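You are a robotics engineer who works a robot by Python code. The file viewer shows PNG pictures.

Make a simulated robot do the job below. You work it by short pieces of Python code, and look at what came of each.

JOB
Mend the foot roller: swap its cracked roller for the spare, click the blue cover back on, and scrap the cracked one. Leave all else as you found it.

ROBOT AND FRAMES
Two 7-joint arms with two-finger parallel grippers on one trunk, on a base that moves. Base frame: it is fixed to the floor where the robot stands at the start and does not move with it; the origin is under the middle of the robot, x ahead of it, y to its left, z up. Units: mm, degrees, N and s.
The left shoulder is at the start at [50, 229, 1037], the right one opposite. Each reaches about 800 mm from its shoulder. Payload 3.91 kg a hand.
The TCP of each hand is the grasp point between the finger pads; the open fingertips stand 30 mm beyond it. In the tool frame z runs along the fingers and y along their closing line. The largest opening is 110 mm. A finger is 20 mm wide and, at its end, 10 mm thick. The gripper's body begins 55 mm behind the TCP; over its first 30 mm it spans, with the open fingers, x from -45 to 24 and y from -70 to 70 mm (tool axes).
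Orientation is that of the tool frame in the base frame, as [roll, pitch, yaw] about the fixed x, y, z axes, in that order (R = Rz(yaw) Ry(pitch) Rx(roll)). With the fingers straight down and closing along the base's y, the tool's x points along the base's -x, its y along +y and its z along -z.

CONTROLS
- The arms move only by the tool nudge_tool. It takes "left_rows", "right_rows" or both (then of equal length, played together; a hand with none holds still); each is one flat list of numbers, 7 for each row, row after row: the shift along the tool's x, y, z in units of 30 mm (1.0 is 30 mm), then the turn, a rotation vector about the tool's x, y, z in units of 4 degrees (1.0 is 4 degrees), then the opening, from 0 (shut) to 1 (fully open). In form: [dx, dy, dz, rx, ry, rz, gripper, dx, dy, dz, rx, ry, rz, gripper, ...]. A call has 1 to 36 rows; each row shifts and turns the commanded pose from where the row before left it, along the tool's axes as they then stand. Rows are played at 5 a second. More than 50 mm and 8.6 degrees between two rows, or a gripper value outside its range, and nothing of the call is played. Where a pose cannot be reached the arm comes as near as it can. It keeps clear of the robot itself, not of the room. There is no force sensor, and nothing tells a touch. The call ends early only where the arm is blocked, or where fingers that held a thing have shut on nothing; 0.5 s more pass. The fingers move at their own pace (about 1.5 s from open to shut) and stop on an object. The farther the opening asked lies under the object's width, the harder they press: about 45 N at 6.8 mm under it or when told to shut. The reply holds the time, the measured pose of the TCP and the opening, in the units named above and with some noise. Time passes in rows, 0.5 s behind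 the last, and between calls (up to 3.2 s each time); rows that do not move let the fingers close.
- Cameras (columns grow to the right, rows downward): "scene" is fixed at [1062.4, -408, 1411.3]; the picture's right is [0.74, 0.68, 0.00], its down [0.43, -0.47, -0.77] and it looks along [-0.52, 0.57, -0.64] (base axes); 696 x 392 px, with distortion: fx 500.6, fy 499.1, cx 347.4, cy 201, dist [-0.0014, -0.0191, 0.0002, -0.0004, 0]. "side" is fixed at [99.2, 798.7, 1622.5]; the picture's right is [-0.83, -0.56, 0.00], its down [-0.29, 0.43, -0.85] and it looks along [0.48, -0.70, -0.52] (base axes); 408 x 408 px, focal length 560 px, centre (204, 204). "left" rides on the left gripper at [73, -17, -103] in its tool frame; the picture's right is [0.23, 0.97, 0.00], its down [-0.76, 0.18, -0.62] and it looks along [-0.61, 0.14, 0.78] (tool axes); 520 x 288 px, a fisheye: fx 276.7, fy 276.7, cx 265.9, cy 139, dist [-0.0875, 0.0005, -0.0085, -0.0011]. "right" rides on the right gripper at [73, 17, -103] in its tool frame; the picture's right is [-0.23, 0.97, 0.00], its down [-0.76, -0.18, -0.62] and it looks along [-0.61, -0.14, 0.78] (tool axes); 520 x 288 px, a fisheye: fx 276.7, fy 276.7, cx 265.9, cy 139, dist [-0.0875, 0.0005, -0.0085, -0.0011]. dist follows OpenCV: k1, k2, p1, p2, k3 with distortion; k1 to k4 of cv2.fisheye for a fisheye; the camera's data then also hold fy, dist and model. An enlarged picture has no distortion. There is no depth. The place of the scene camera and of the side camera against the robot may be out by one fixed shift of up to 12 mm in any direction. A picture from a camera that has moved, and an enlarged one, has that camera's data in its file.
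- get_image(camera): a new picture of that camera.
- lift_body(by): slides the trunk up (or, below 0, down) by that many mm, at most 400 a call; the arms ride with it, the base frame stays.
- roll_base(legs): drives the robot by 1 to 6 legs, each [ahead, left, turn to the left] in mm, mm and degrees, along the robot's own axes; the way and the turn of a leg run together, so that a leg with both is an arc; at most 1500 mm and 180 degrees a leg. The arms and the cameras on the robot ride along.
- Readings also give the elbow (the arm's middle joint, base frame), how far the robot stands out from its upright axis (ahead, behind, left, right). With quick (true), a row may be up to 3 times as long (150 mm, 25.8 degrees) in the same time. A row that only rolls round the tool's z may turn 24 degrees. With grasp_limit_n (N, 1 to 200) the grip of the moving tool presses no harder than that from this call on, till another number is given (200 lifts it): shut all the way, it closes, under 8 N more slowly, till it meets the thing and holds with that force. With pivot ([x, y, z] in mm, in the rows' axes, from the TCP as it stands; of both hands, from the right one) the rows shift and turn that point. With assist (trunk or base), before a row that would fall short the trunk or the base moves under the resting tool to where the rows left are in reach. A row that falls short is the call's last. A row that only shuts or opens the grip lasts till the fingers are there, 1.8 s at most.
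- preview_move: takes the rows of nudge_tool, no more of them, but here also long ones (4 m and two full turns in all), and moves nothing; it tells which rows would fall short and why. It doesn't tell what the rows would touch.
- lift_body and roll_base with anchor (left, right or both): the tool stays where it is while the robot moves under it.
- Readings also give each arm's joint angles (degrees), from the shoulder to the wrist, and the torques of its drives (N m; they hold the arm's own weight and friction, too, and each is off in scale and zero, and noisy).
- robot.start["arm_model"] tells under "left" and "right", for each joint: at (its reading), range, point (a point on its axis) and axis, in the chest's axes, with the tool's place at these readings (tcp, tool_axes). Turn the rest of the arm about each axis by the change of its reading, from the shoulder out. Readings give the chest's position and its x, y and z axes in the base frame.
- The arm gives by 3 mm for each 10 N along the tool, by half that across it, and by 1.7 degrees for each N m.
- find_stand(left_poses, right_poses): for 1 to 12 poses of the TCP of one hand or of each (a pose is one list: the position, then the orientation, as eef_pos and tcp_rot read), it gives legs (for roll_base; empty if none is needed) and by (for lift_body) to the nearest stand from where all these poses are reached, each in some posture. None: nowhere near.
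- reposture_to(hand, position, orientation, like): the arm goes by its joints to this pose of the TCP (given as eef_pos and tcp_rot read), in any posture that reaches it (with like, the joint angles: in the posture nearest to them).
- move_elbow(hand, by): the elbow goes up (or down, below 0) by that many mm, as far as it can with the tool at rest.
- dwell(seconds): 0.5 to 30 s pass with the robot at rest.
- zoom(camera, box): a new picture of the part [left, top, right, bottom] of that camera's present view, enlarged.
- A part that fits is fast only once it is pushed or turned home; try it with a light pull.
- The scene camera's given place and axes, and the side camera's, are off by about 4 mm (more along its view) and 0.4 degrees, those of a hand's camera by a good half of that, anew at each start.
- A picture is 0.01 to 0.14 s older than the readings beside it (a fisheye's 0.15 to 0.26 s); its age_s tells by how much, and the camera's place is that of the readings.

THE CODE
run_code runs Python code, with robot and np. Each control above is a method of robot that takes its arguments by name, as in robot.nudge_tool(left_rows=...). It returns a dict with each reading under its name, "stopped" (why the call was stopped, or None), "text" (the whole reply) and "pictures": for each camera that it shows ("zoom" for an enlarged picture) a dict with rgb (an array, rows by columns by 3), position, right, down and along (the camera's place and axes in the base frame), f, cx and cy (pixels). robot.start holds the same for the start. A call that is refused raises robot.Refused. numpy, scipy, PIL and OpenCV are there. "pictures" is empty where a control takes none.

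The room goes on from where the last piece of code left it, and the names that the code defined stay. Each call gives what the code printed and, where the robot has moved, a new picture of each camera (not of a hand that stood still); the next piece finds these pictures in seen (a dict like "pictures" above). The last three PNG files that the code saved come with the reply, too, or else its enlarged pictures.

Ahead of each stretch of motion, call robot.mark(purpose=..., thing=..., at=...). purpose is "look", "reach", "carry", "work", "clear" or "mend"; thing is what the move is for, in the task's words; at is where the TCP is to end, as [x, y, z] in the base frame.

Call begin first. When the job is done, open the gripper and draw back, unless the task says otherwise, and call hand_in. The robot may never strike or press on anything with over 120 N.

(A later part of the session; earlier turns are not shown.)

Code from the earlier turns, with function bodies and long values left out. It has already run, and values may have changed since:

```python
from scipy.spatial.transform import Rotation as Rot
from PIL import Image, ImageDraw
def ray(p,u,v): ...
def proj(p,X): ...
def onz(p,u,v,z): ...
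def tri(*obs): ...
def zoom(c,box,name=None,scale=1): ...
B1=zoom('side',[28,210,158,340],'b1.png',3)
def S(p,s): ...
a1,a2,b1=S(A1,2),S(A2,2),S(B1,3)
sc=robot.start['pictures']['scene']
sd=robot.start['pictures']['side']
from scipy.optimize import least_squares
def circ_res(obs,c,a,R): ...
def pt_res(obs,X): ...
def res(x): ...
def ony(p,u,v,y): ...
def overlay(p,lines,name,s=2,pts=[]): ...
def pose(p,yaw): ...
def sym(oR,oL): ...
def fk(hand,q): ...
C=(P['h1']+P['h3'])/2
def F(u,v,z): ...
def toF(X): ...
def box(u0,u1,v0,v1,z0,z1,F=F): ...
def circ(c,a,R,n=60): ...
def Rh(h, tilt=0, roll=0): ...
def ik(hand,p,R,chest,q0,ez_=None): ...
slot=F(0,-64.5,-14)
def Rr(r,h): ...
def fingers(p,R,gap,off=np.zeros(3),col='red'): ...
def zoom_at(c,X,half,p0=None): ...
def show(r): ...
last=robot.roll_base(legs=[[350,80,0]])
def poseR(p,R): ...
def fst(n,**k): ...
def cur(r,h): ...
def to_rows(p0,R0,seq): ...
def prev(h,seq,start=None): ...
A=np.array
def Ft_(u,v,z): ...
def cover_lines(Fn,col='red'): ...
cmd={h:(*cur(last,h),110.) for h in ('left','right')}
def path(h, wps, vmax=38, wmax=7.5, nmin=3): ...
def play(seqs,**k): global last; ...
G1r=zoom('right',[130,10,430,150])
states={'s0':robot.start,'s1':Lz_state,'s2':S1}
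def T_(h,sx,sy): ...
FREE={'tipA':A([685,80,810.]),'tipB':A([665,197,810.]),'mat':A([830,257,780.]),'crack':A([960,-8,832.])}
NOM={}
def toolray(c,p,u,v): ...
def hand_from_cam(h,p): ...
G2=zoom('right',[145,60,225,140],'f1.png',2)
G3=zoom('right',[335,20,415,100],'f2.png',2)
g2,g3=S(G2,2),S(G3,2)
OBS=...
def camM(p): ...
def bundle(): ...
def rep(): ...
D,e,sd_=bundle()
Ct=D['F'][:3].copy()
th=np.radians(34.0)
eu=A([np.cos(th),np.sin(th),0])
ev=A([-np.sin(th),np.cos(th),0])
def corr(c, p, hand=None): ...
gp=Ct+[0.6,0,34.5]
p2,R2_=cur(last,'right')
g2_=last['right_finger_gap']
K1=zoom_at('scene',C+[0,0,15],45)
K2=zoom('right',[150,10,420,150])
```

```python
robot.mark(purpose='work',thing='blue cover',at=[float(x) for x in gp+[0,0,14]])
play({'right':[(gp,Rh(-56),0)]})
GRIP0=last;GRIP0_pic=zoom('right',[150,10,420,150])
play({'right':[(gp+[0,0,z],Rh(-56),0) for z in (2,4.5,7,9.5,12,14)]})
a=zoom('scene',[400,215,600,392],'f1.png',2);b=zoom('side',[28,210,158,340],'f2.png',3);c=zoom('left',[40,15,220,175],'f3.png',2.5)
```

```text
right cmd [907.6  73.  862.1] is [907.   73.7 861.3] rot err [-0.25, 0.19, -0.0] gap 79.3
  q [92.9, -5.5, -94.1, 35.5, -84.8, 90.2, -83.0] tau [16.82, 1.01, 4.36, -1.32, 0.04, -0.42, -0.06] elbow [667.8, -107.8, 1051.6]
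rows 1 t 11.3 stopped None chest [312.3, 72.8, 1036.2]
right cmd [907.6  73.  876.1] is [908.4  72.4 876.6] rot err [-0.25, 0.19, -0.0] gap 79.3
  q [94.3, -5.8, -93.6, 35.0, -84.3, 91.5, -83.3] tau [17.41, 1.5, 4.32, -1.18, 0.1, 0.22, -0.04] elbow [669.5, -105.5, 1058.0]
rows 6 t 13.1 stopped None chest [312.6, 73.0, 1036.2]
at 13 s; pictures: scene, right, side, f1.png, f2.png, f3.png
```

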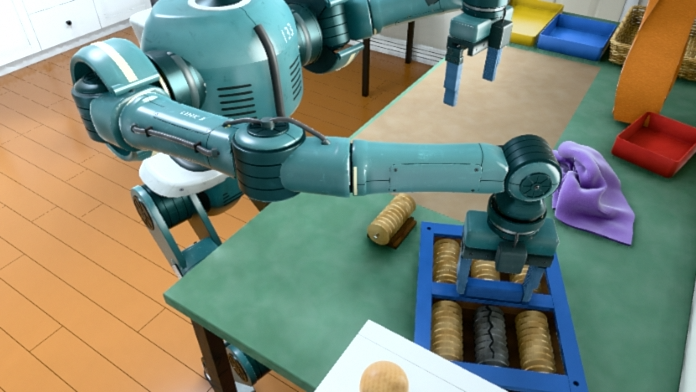

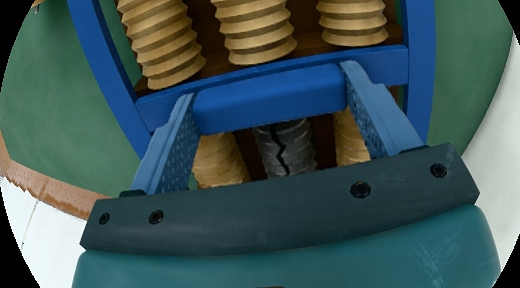

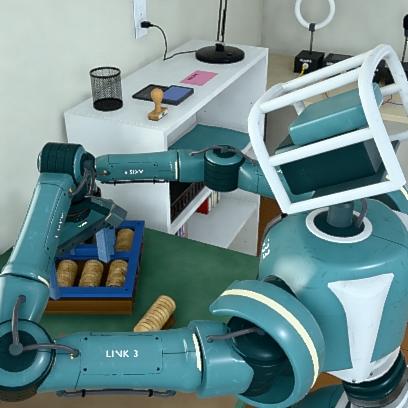

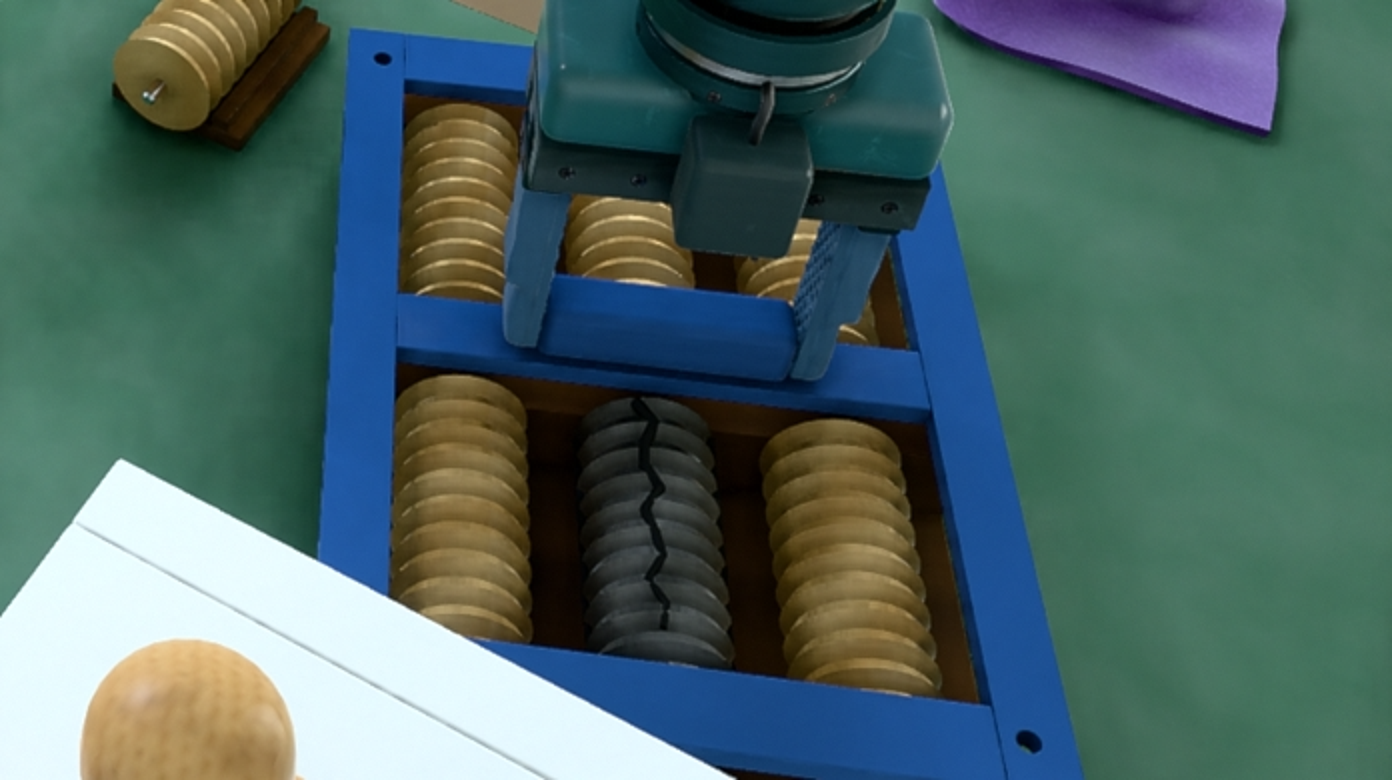

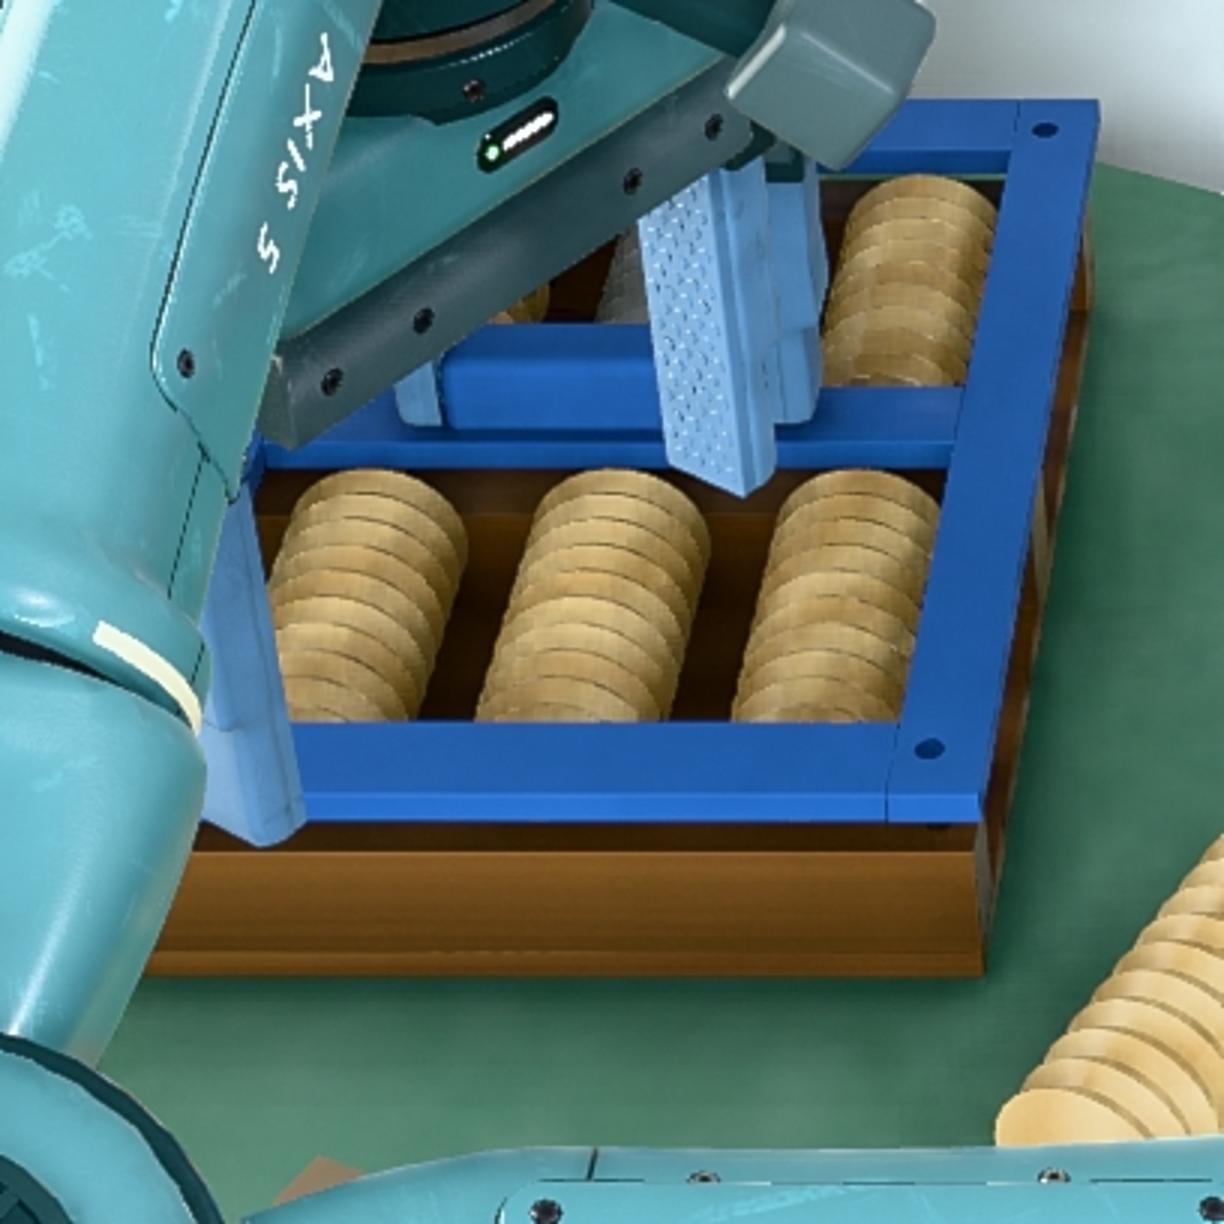

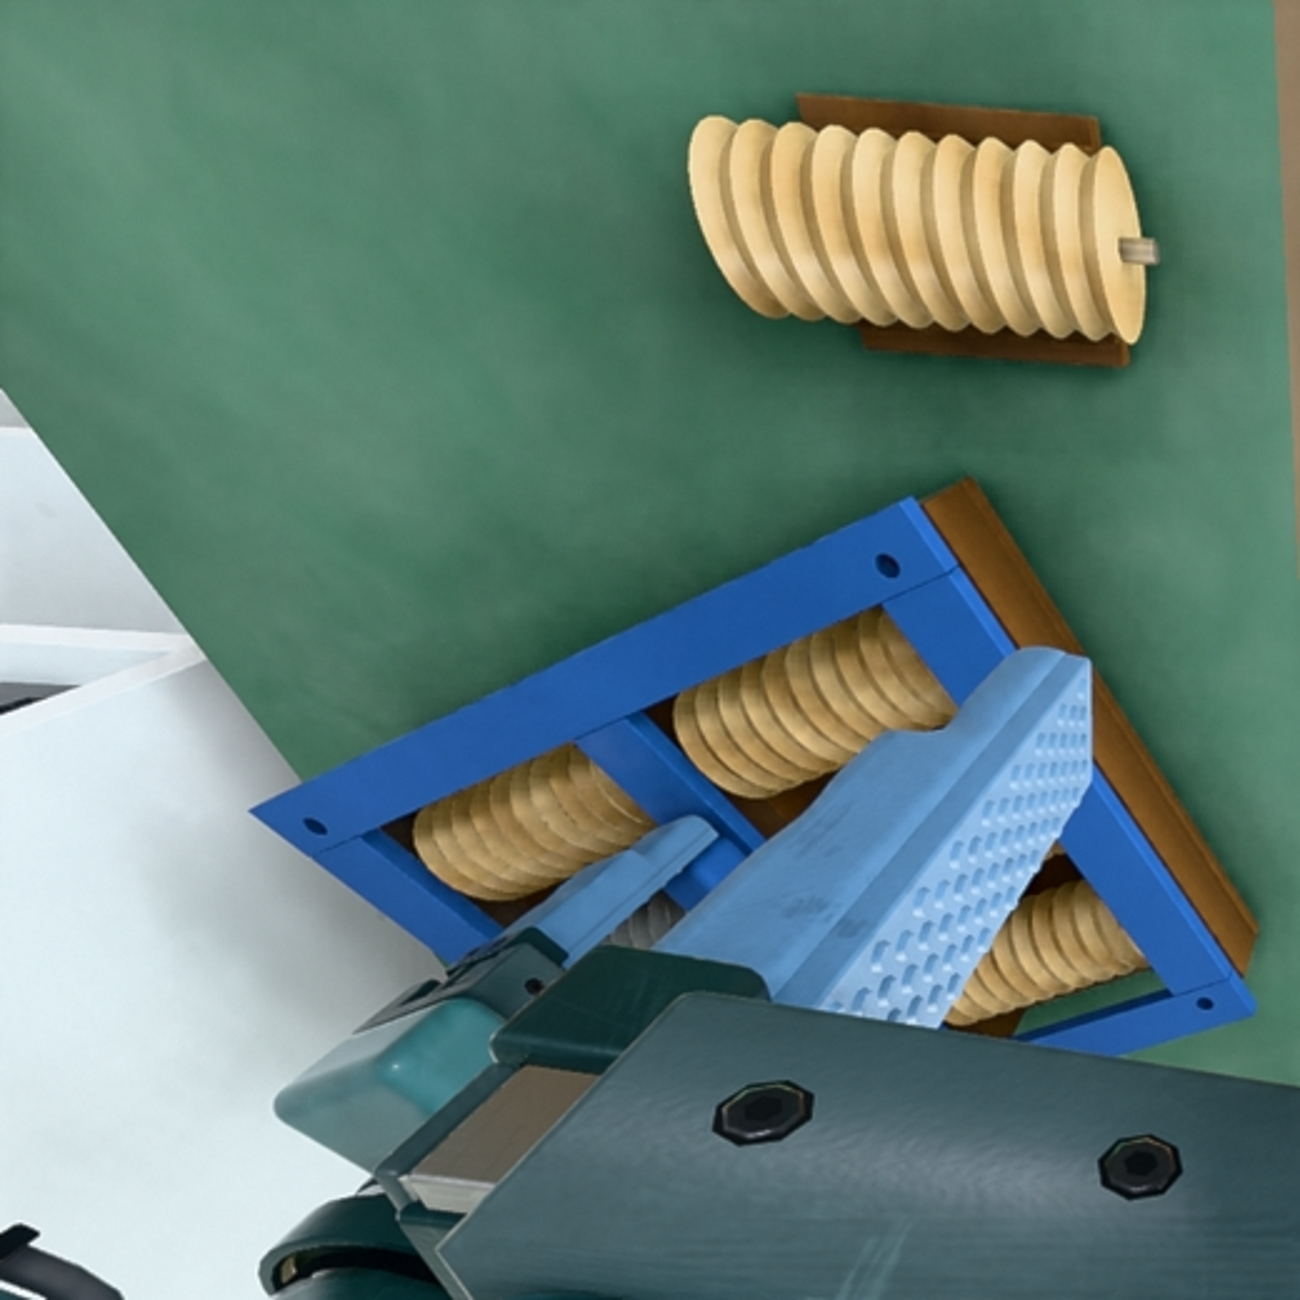

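```python
scC=corr('scene',sc);sdC=corr('side',sd)
tc,e_=tri((scC,164,294),(sdC,307,269));print('table corner',tc,e_)
ta=np.radians(9.7);tu=A([np.cos(ta),np.sin(ta),0]);tw=A([-np.sin(ta),np.cos(ta),0]);ZT=779.6
def TW(u,w,z): return A([tc[0],tc[1],z])+u*tu+w*tw
def toT(X): return A([(X-tc)@tu,(X-tc)@tw,X[2]])
print('frame edge',toT(Ft_(-106,-142,0)),toT(Ft_(-106,142,0)),'spare tip',toT(D['tipA']))
print('cover thickness',[onz(corr('side',B1),*b1(991,842)[1:],Ct[2])],[onz(corr('side',B1),*b1(990,869)[1:],Ct[2]-t) for t in (7,8,9)])
park=TW(172,108,ZT+8+34);print(park)
Rp=Rh(9.7)
seq=path('right',[(gp+[-3,-3,42],Rh(-55),0),((gp+park)/2*A([1,1,0])+[0,0,915],Rh(-20),0),(park+[10,6,62],Rh(8),0),(park+[0,0,10],Rp,0)],vmax=30,wmax=6)
print(A([s[0] for s in seq]))
print(prev('right',seq,cmd['right'][:2]))
```

```text
table corner [ 501.8 -226.7  779.2] [1.5, 1.5]
frame edge [411.8  54.1 827.6] [294.9 313.  827.6] spare tip [234.  268.7 808.7]
cover thickness [array([739.7, 130.9, 827.6])] [array([739.5, 132.2, 820.6]), array([740.3, 131.3, 819.6]), array([741.1, 130.5, 818.6])]
[653.1 -91.3 821.6]
[[907.1  72.3 888.1]
 [904.5  69.9 904.2]
 [894.9  62.8 908. ]
 [877.7  51.6 910.9]
 [855.1  37.5 912.9]
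 [829.6  21.7 914.1]
 [803.7   5.6 914.8]
 [779.7  -9.5 915. ]
 [754.2 -26.1 913.4]
 [725.4 -44.9 909.1]
 [697.6 -63.1 902.2]
 [675.1 -77.7 893.2]
 [662.2 -85.9 882.1]
 [656.  -89.6 861. ]
 [653.5 -91.1 841.6]
 [653.1 -91.3 831.6]]
every row is in reach
at 13 s; pictures: scene, side
```

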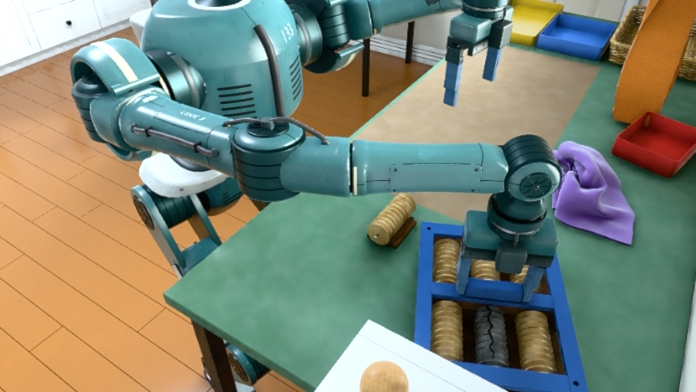

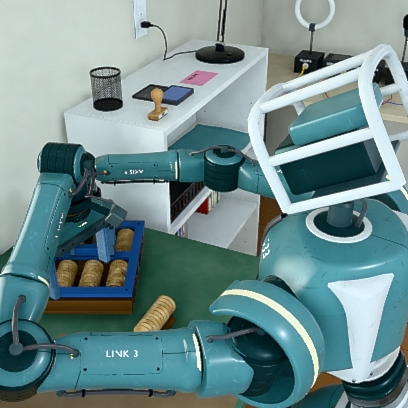

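```python
robot.mark(purpose='carry',thing='blue cover',at=[float(x) for x in park])
seq=path('right',[(gp+[-3,-3,42],Rh(-55),0),((gp+park)/2*A([1,1,0])+[0,0,915],Rh(-20),0),(park+[10,6,62],Rh(8),0),(park+[0,0,8],Rp,0)],vmax=30,wmax=6)
play({'right':seq})
a=zoom('scene',[130,200,470,392],'f1.png',2);FR_s=zoom('scene',[400,215,600,392],'f2.png',2);HELD=zoom('right',[150,10,420,150])
Image.fromarray(np.hstack([GRIP0_pic['rgb'],HELD['rgb']])).save('f3.png')
```

```text
right cmd [653.1 -91.3 829.6] is [653.  -92.8 830.3] rot err [-0.05, 0.3, 0.2] gap 79.3
  q [89.6, 50.0, -93.2, 128.9, -92.3, 87.4, -110.9] tau [9.84, 1.9, 6.23, 0.05, 0.08, 0.16, 0.0] elbow [579.1, -382.2, 1036.0]
rows 16 t 16.7 stopped None chest [312.6, 72.9, 1036.5]
at 17 s; pictures: scene, right, side, f1.png, f2.png, f3.png
```

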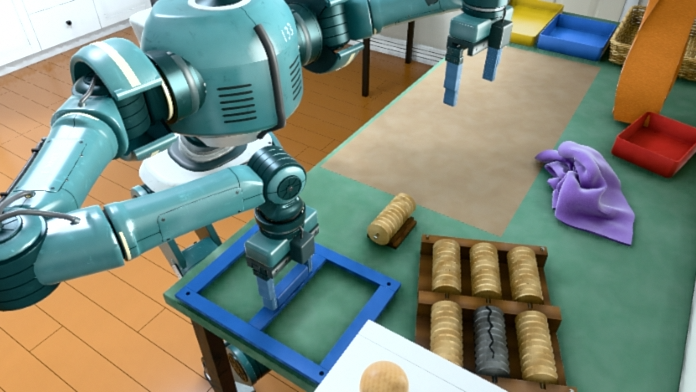

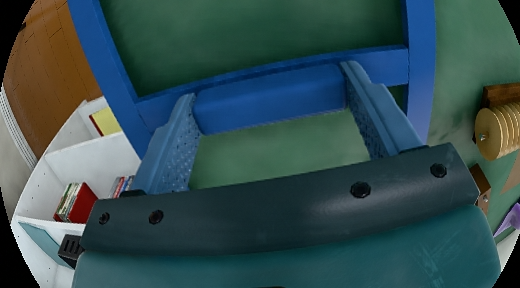

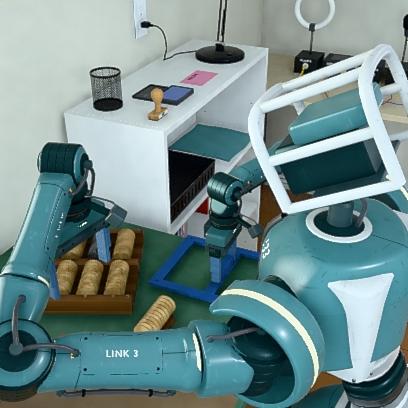

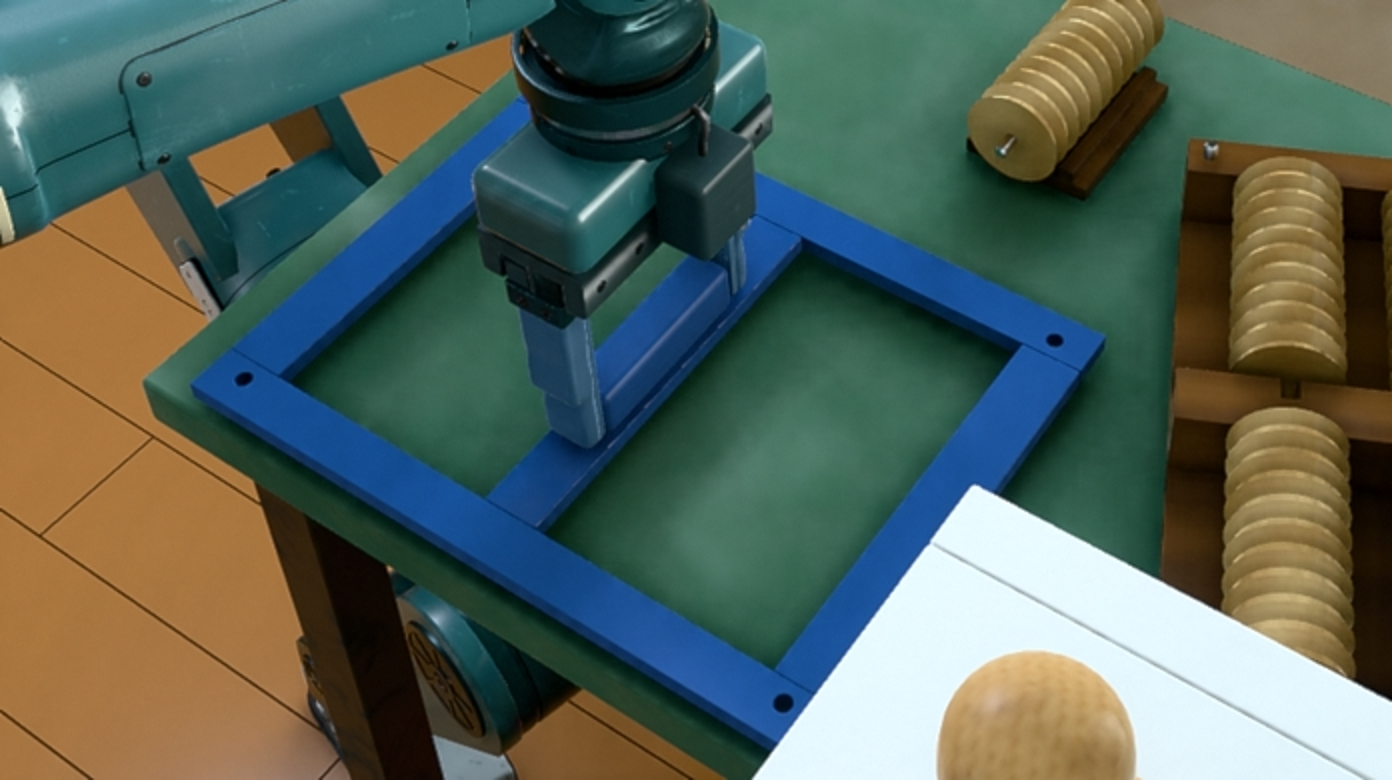

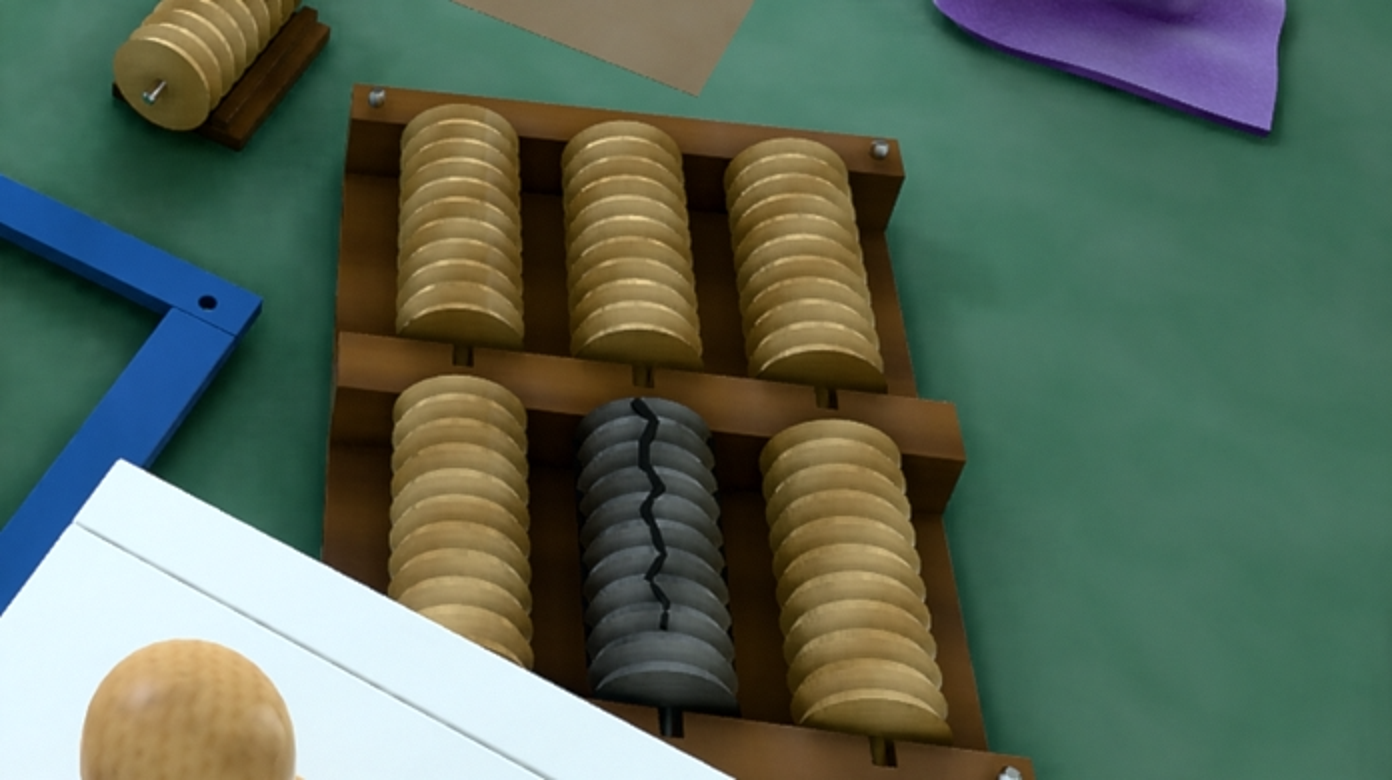

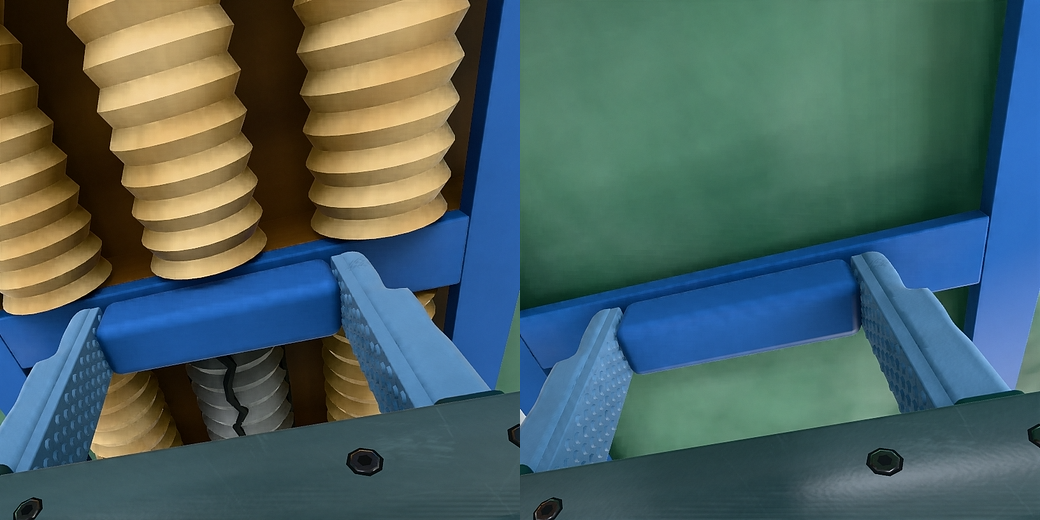

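```python
SL1=zoom('scene',[462,358,522,392],'f1.png',2)
play({'right':[(park+[0,0,z],Rp,0) for z in (4.5,1.5,-0.7)]})
PARK_state=last
robot.mark(purpose='clear',thing='blue cover',at=[float(x) for x in park+[10,50,85]])
play({'right':[(park+[0,0,-0.7],Rp,94)]})
PARK_rel=last;PARK_pic=zoom('right',[150,10,420,150])
Image.fromarray(np.hstack([GRIP0_pic['rgb'],PARK_pic['rgb']])).save('f3.png')
sl=Ft_(0,-64.5,-14);RL=Rh(124,22);gl=sl-21*RL[:,2];print(sl,gl)
sL=path('left',[(A([840,150,965.]),Rh(85,15),60),(gl+[-14,20,68],Rh(120,21),48.5),(gl+[-4,6,45],RL,48.5)],vmax=35,wmax=7.5)
sR=path('right',[(park+[0,0,40],Rp,94),(park+[10,50,85],Rh(-25),80)],vmax=20,wmax=5)
print(len(sL),len(sR));print(prev('left',sL,cmd['left'][:2]))
```

```text
right cmd [653.1 -91.3 820.9] is [653.3 -91.3 820.7] rot err [-0.08, -0.12, -0.0] gap 79.3
  q [88.7, 49.9, -93.9, 128.9, -93.9, 86.8, -110.8] tau [9.34, 0.82, 5.69, -0.11, 0.41, 0.17, -0.03] elbow [576.3, -381.0, 1031.5]
rows 3 t 17.6 stopped None chest [312.6, 73.0, 1036.5]
right cmd [653.1 -91.3 820.9] is [652.6 -91.4 822.9] rot err [-0.18, -0.13, 0.1] gap 94.5
  q [88.6, 49.8, -94.0, 129.0, -94.0, 86.9, -110.6] tau [9.79, 1.9, 6.03, -0.3, 0.15, 0.09, -0.05] elbow [578.5, -380.4, 1029.6]
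rows 1 t 18.1 stopped None chest [312.5, 72.9, 1036.5]
[943.1  19.5 813.6] [938.7  26.1 833.1]
18 11
every row is in reach
at 18 s; pictures: scene, right, side, f1.png, f3.png
```

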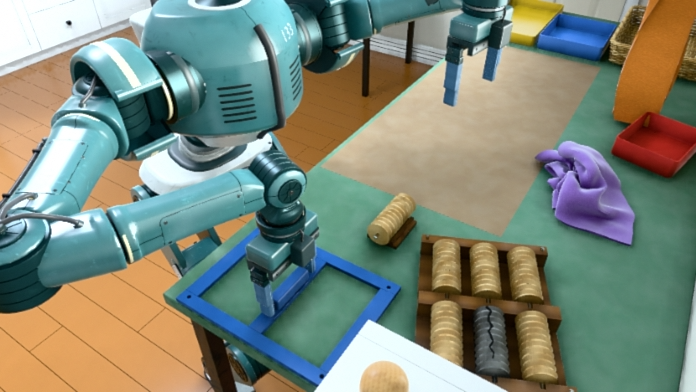

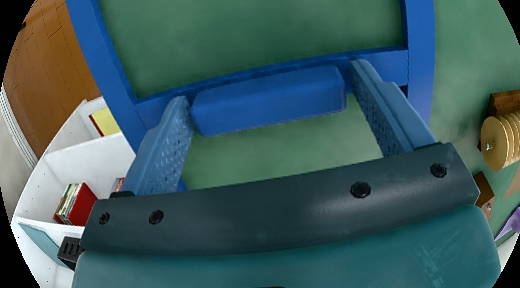

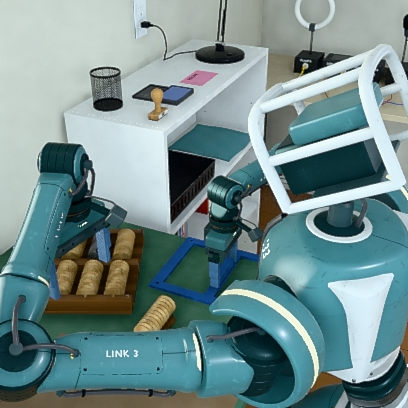

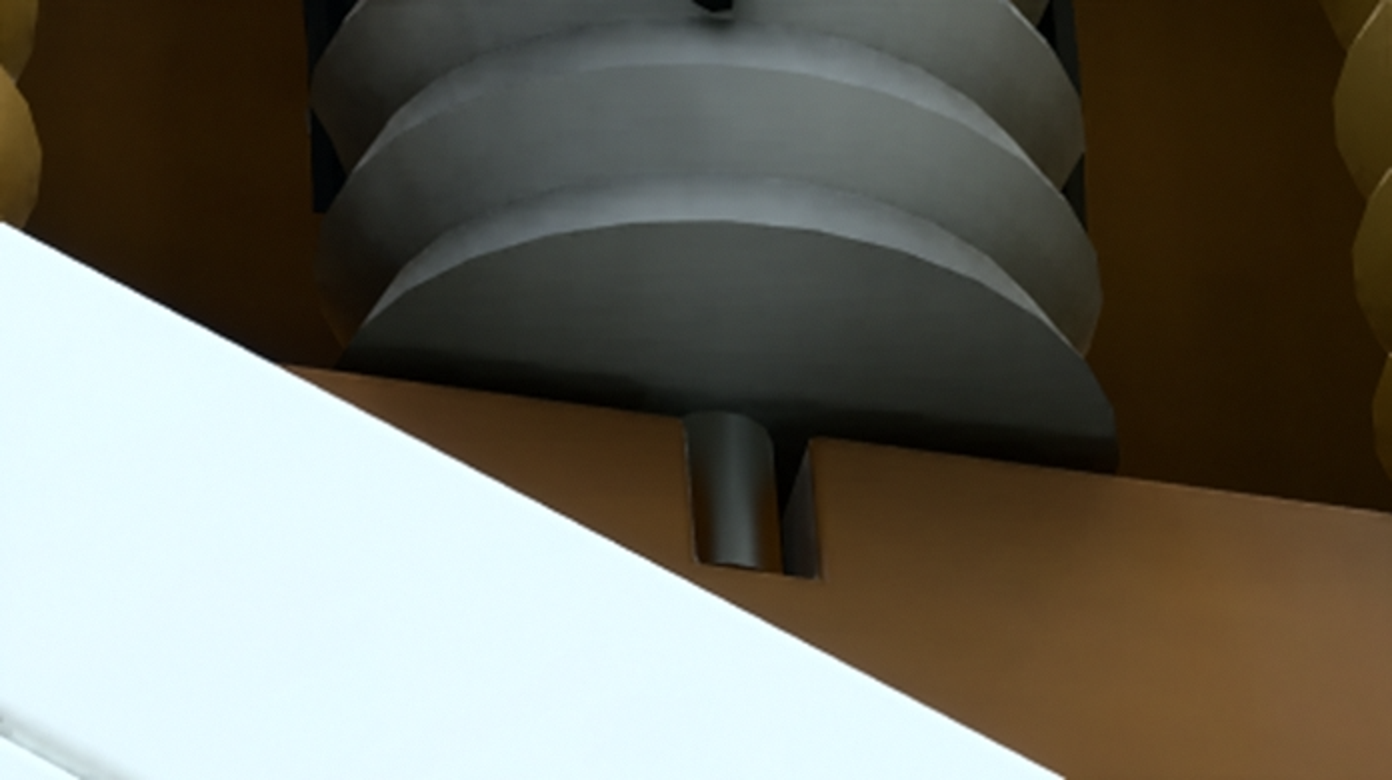

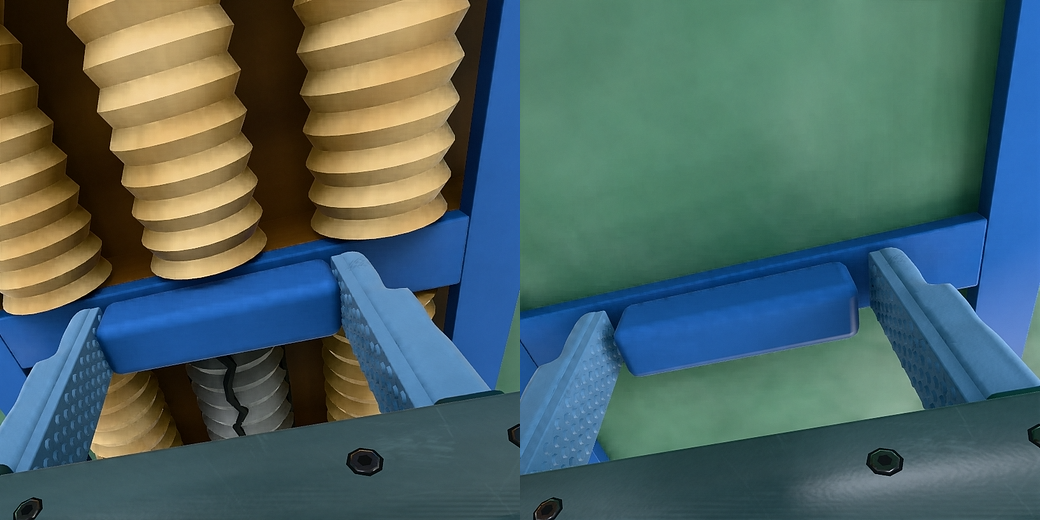

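```python
def toFt(X): return A([(X-Ct)@eu,(X-Ct)@ev,X[2]-Ct[2]])
c=S(corr('scene',SL1),2)
for q in [(682,418),(808,437),(697,563),(821,578),(285,366),(1391,513)]: print(toFt(onz(*c(*q),Ct[2]-8)))
robot.mark(purpose='reach',thing='cracked roller',at=[float(x) for x in gl])
play({'left':sL,'right':sR})
states['s4']=last;p3,R3=cur(last,'left');g3_=last['left_finger_gap']
def roller_lines(c,a,col='yellow'):
    return [(circ(c+s*50*a,a,22),col) for s in (1,-1)]+[([c-60*a,c+60*a],col)]+[(circ(c+s*60*a,a,2.5,16),col) for s in (1,-1)]
def slot_lines(col='lime'):
    return [([Ft_(-3.6,v0,-8),Ft_(-3.6,v1,-8),Ft_(3.6,v1,-8),Ft_(3.6,v0,-8)],col) for v0,v1 in ((-117,-127),(-12,-2))]
M1=zoom_at('scene',slot+[0,0,25],55);M2=zoom_at('side',slot+[0,0,25],80);M3=zoom('left',[160,10,360,170])
overlay(corr('scene',M1),fingers(p3,R3,g3_)+roller_lines(sl,ev)+slot_lines(),'f1.png',2);overlay(corr('side',M2),fingers(p3,R3,g3_)+roller_lines(sl,ev),'f2.png',3);overlay(corr('left',M3),fingers(p3,R3,g3_)+roller_lines(sl,ev)+slot_lines(),'f3.png',2.5)
```

```text
[  -3.5 -117.3   -8. ]
[   3.5 -117.4   -8. ]
[  -3.3 -126.3   -8. ]
[   3.5 -126.2   -8. ]
[ -25.7 -117.3   -8. ]
[  35.7 -117.3   -8. ]
left cmd [934.7  32.1 878.1] is [934.4  32.8 877.9] rot err [-0.07, 0.29, -0.01] gap 48.2
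  q [95.9, 2.2, -99.5, 48.5, -75.0, 65.5, -11.5] tau [15.08, -0.48, 6.34, -0.5, -0.02, -0.46, -0.1] elbow [672.0, 292.9, 1065.4]
right cmd [663.1 -41.3 906.6] is [661.5 -42.  907. ] rot err [-0.01, 0.22, -0.1] gap 80.1
  q [99.7, 39.0, -88.4, 122.6, -79.3, 92.5, -71.2] tau [10.19, 1.62, 6.12, -1.33, 0.06, 0.12, -0.03] elbow [612.6, -337.9, 1081.2]
rows 18 t 22.1 stopped None chest [312.1, 71.6, 1038.0]
at 22 s; pictures: scene, right, left, side, f1.png, f2.png, f3.png
```

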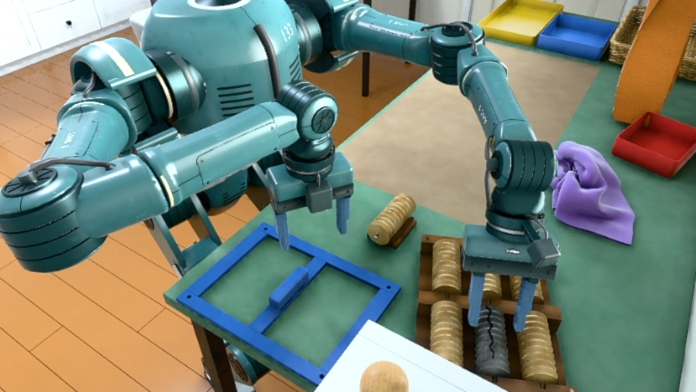

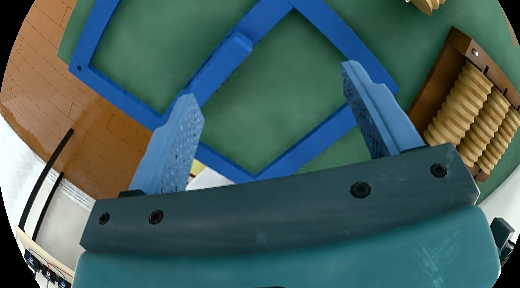

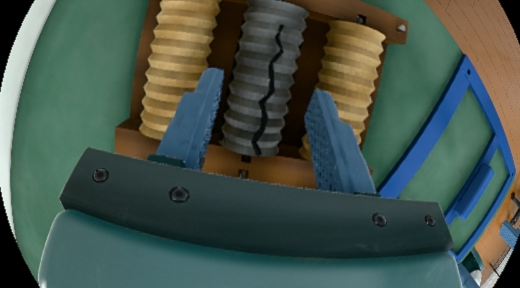

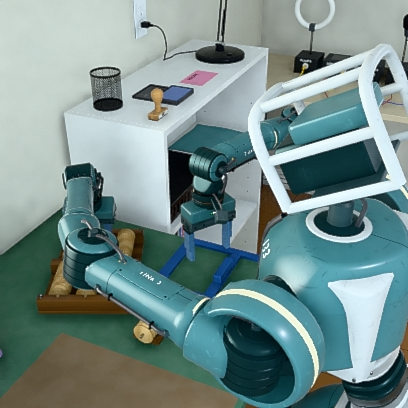

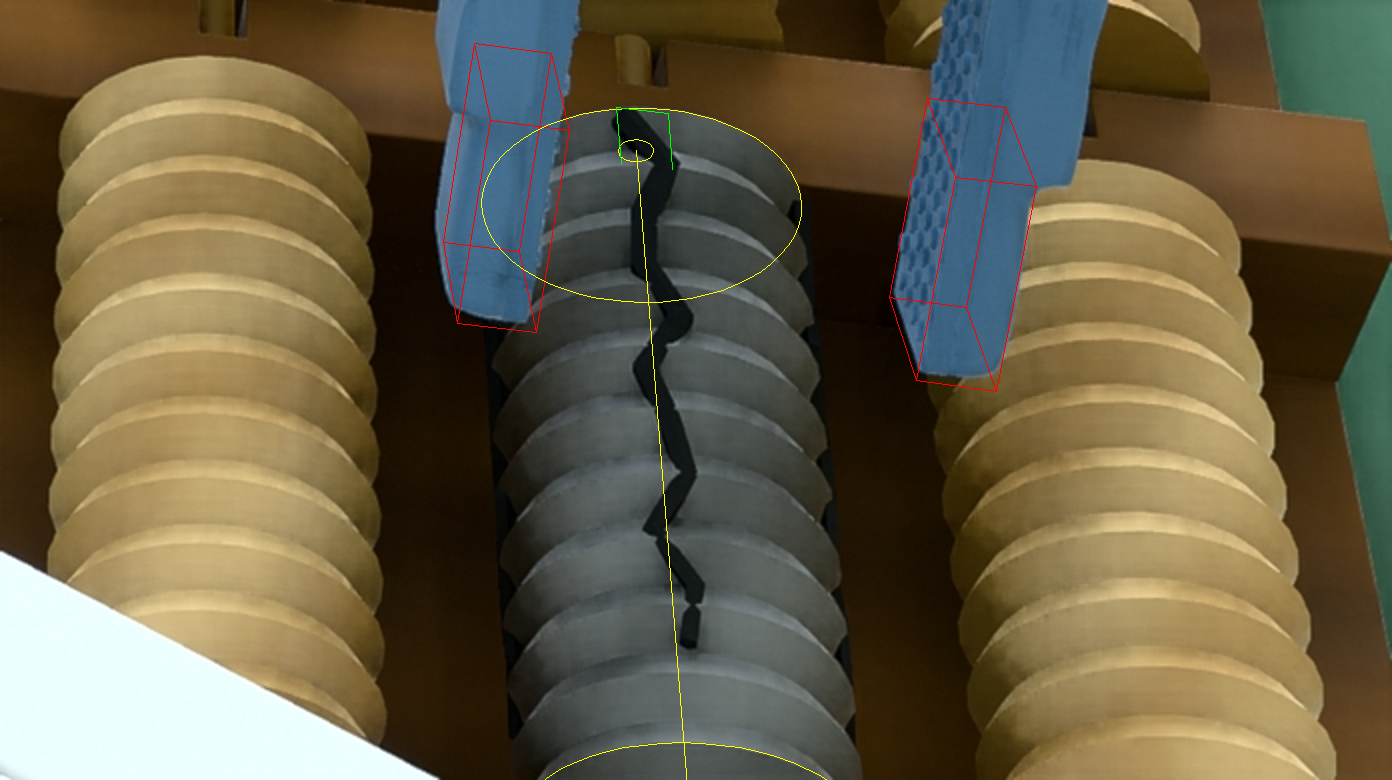

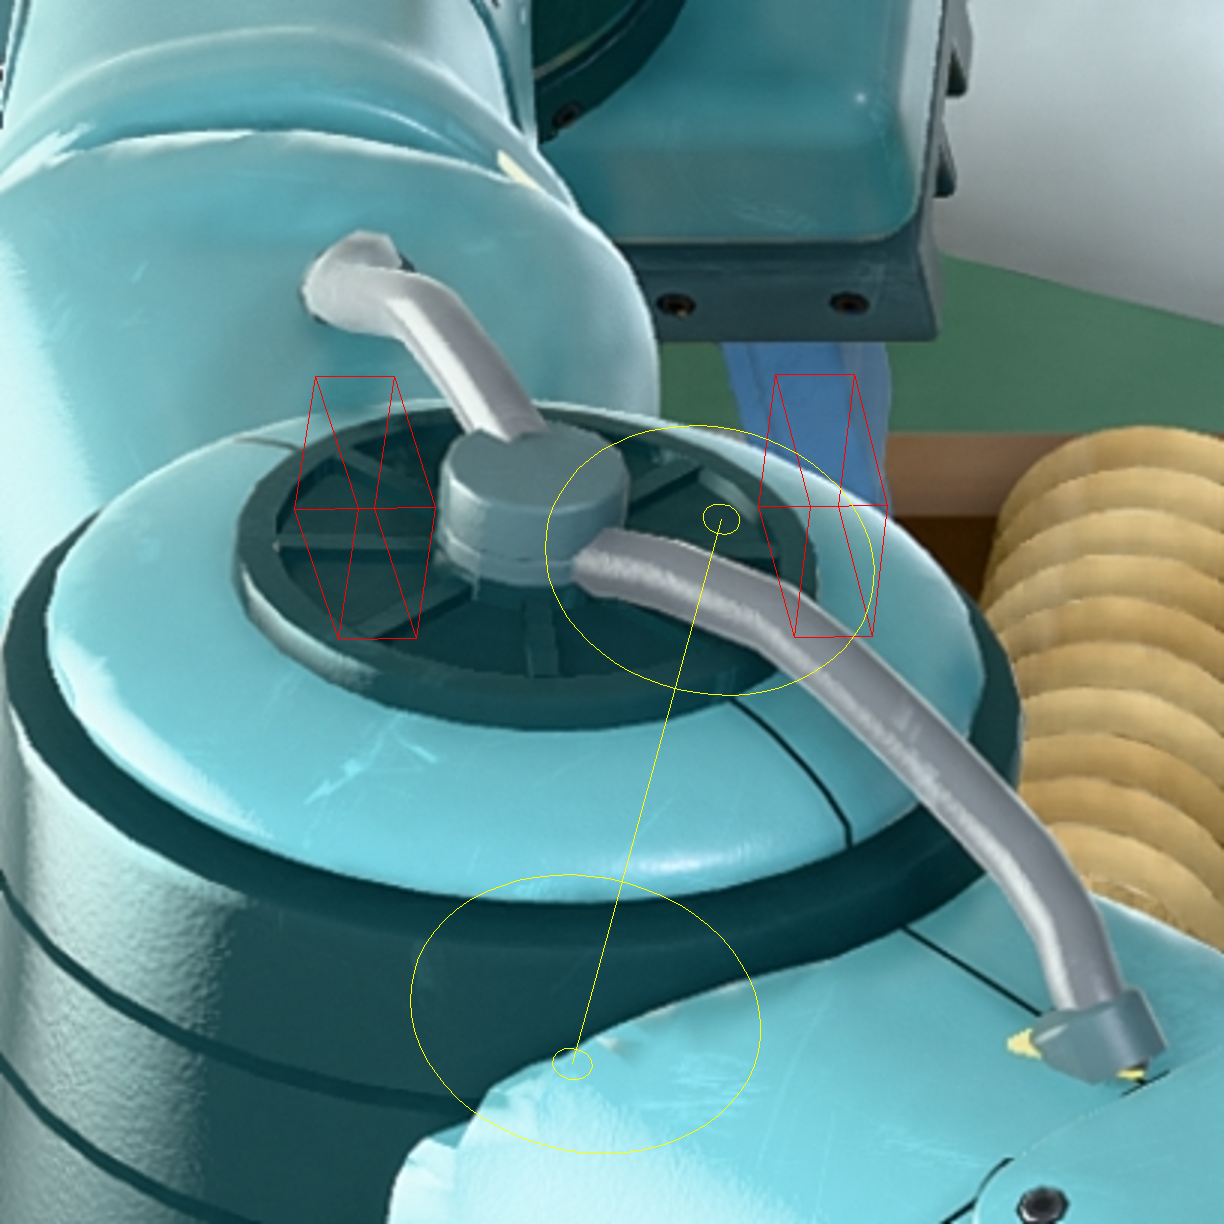

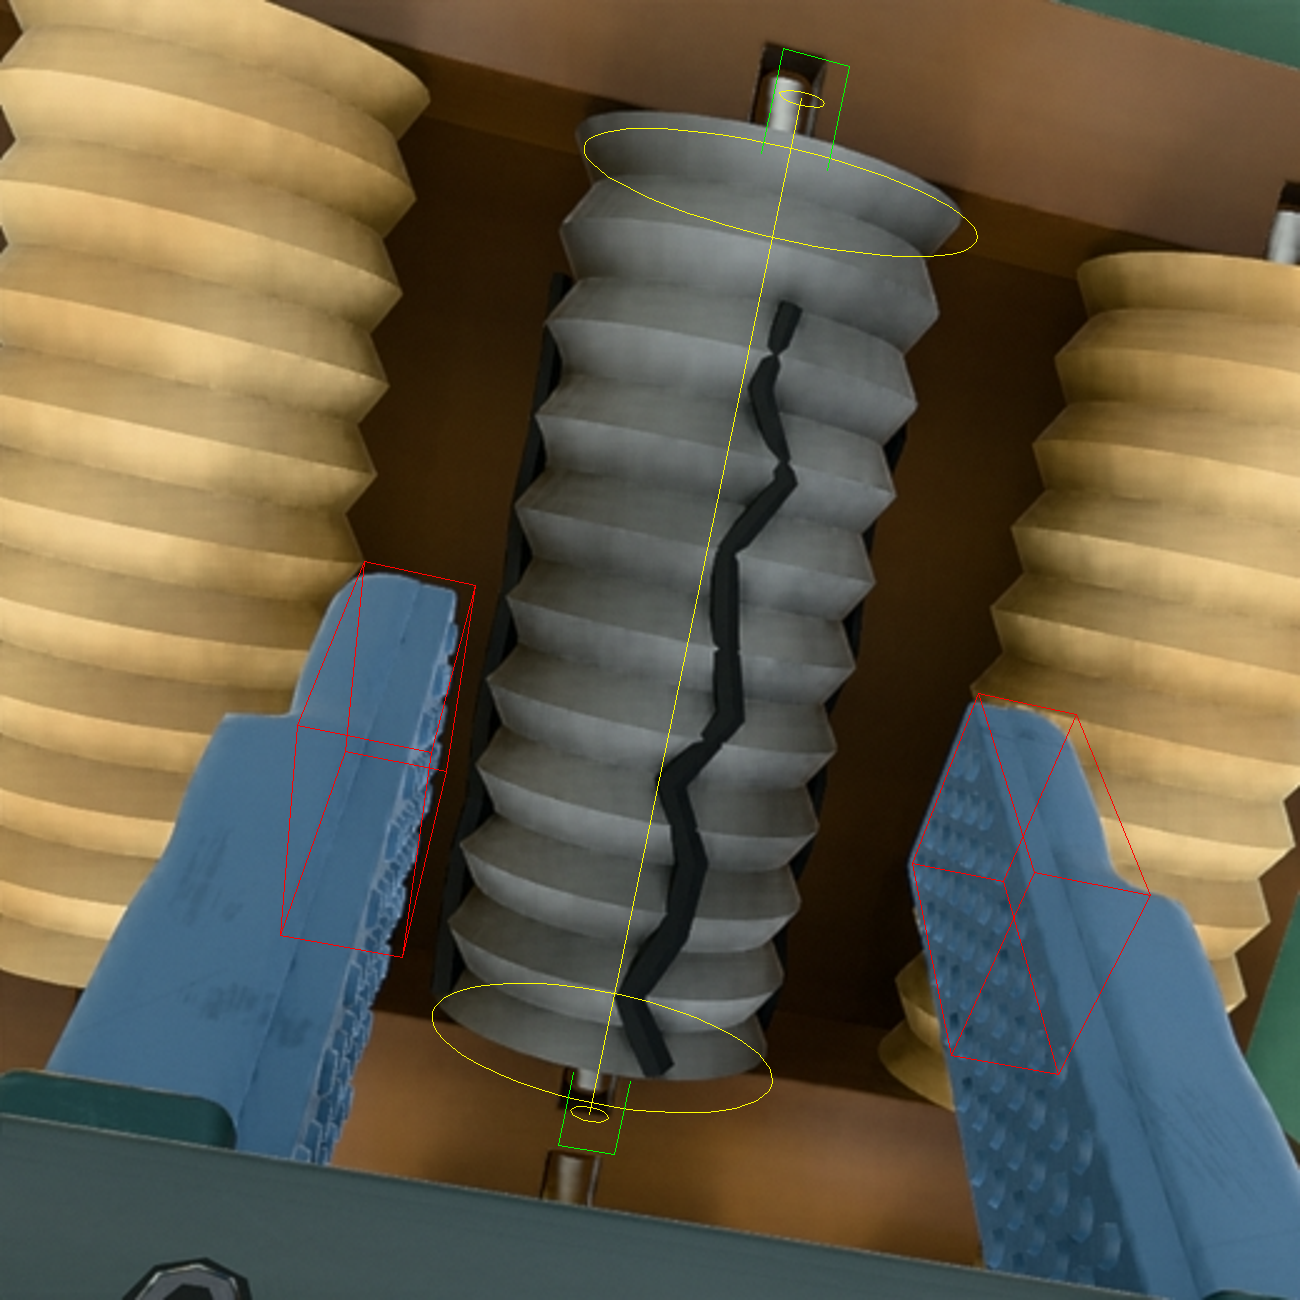

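```python
gl2=gl+0.5*eu
play({'left':path('left',[(gl2+[0,0,26],RL,48.5),(gl2,RL,48.5)],vmax=12)})
a=zoom_at('scene',slot+[0,0,15],55);Image.fromarray(a['rgb']).resize((1392,780)).save('f1.png')
p,R=cur(last,'left')
if np.linalg.norm(p-gl2)<2.5:
    play({'left':[(gl2,RL,0)]})
LG=last
b=zoom('left',[130,0,400,170],'f2.png',2)
```

```text
left cmd [939.1  26.3 833.1] is [937.2  25.9 832.1] rot err [-0.07, 0.29, -0.11] gap 48.2
  q [91.2, -0.1, -100.6, 44.9, -76.4, 62.0, -13.3] tau [15.78, -1.17, 6.07, -0.34, -0.03, -0.43, -0.13] elbow [670.4, 279.4, 1042.4]
rows 5 t 23.3 stopped None chest [312.1, 71.7, 1037.9]
left cmd [939.1  26.3 833.1] is [937.1  25.9 832.4] rot err [-0.05, 0.08, -0.14] gap 42.1
  q [91.2, -0.1, -100.6, 44.9, -76.4, 62.0, -13.2] tau [15.91, -1.55, 6.16, -0.62, 0.02, -0.2, -0.14] elbow [671.0, 282.1, 1042.8]
rows 1 t 24.3 stopped None chest [312.1, 71.7, 1037.9]
at 24 s; pictures: scene, left, side, f1.png, f2.png
```

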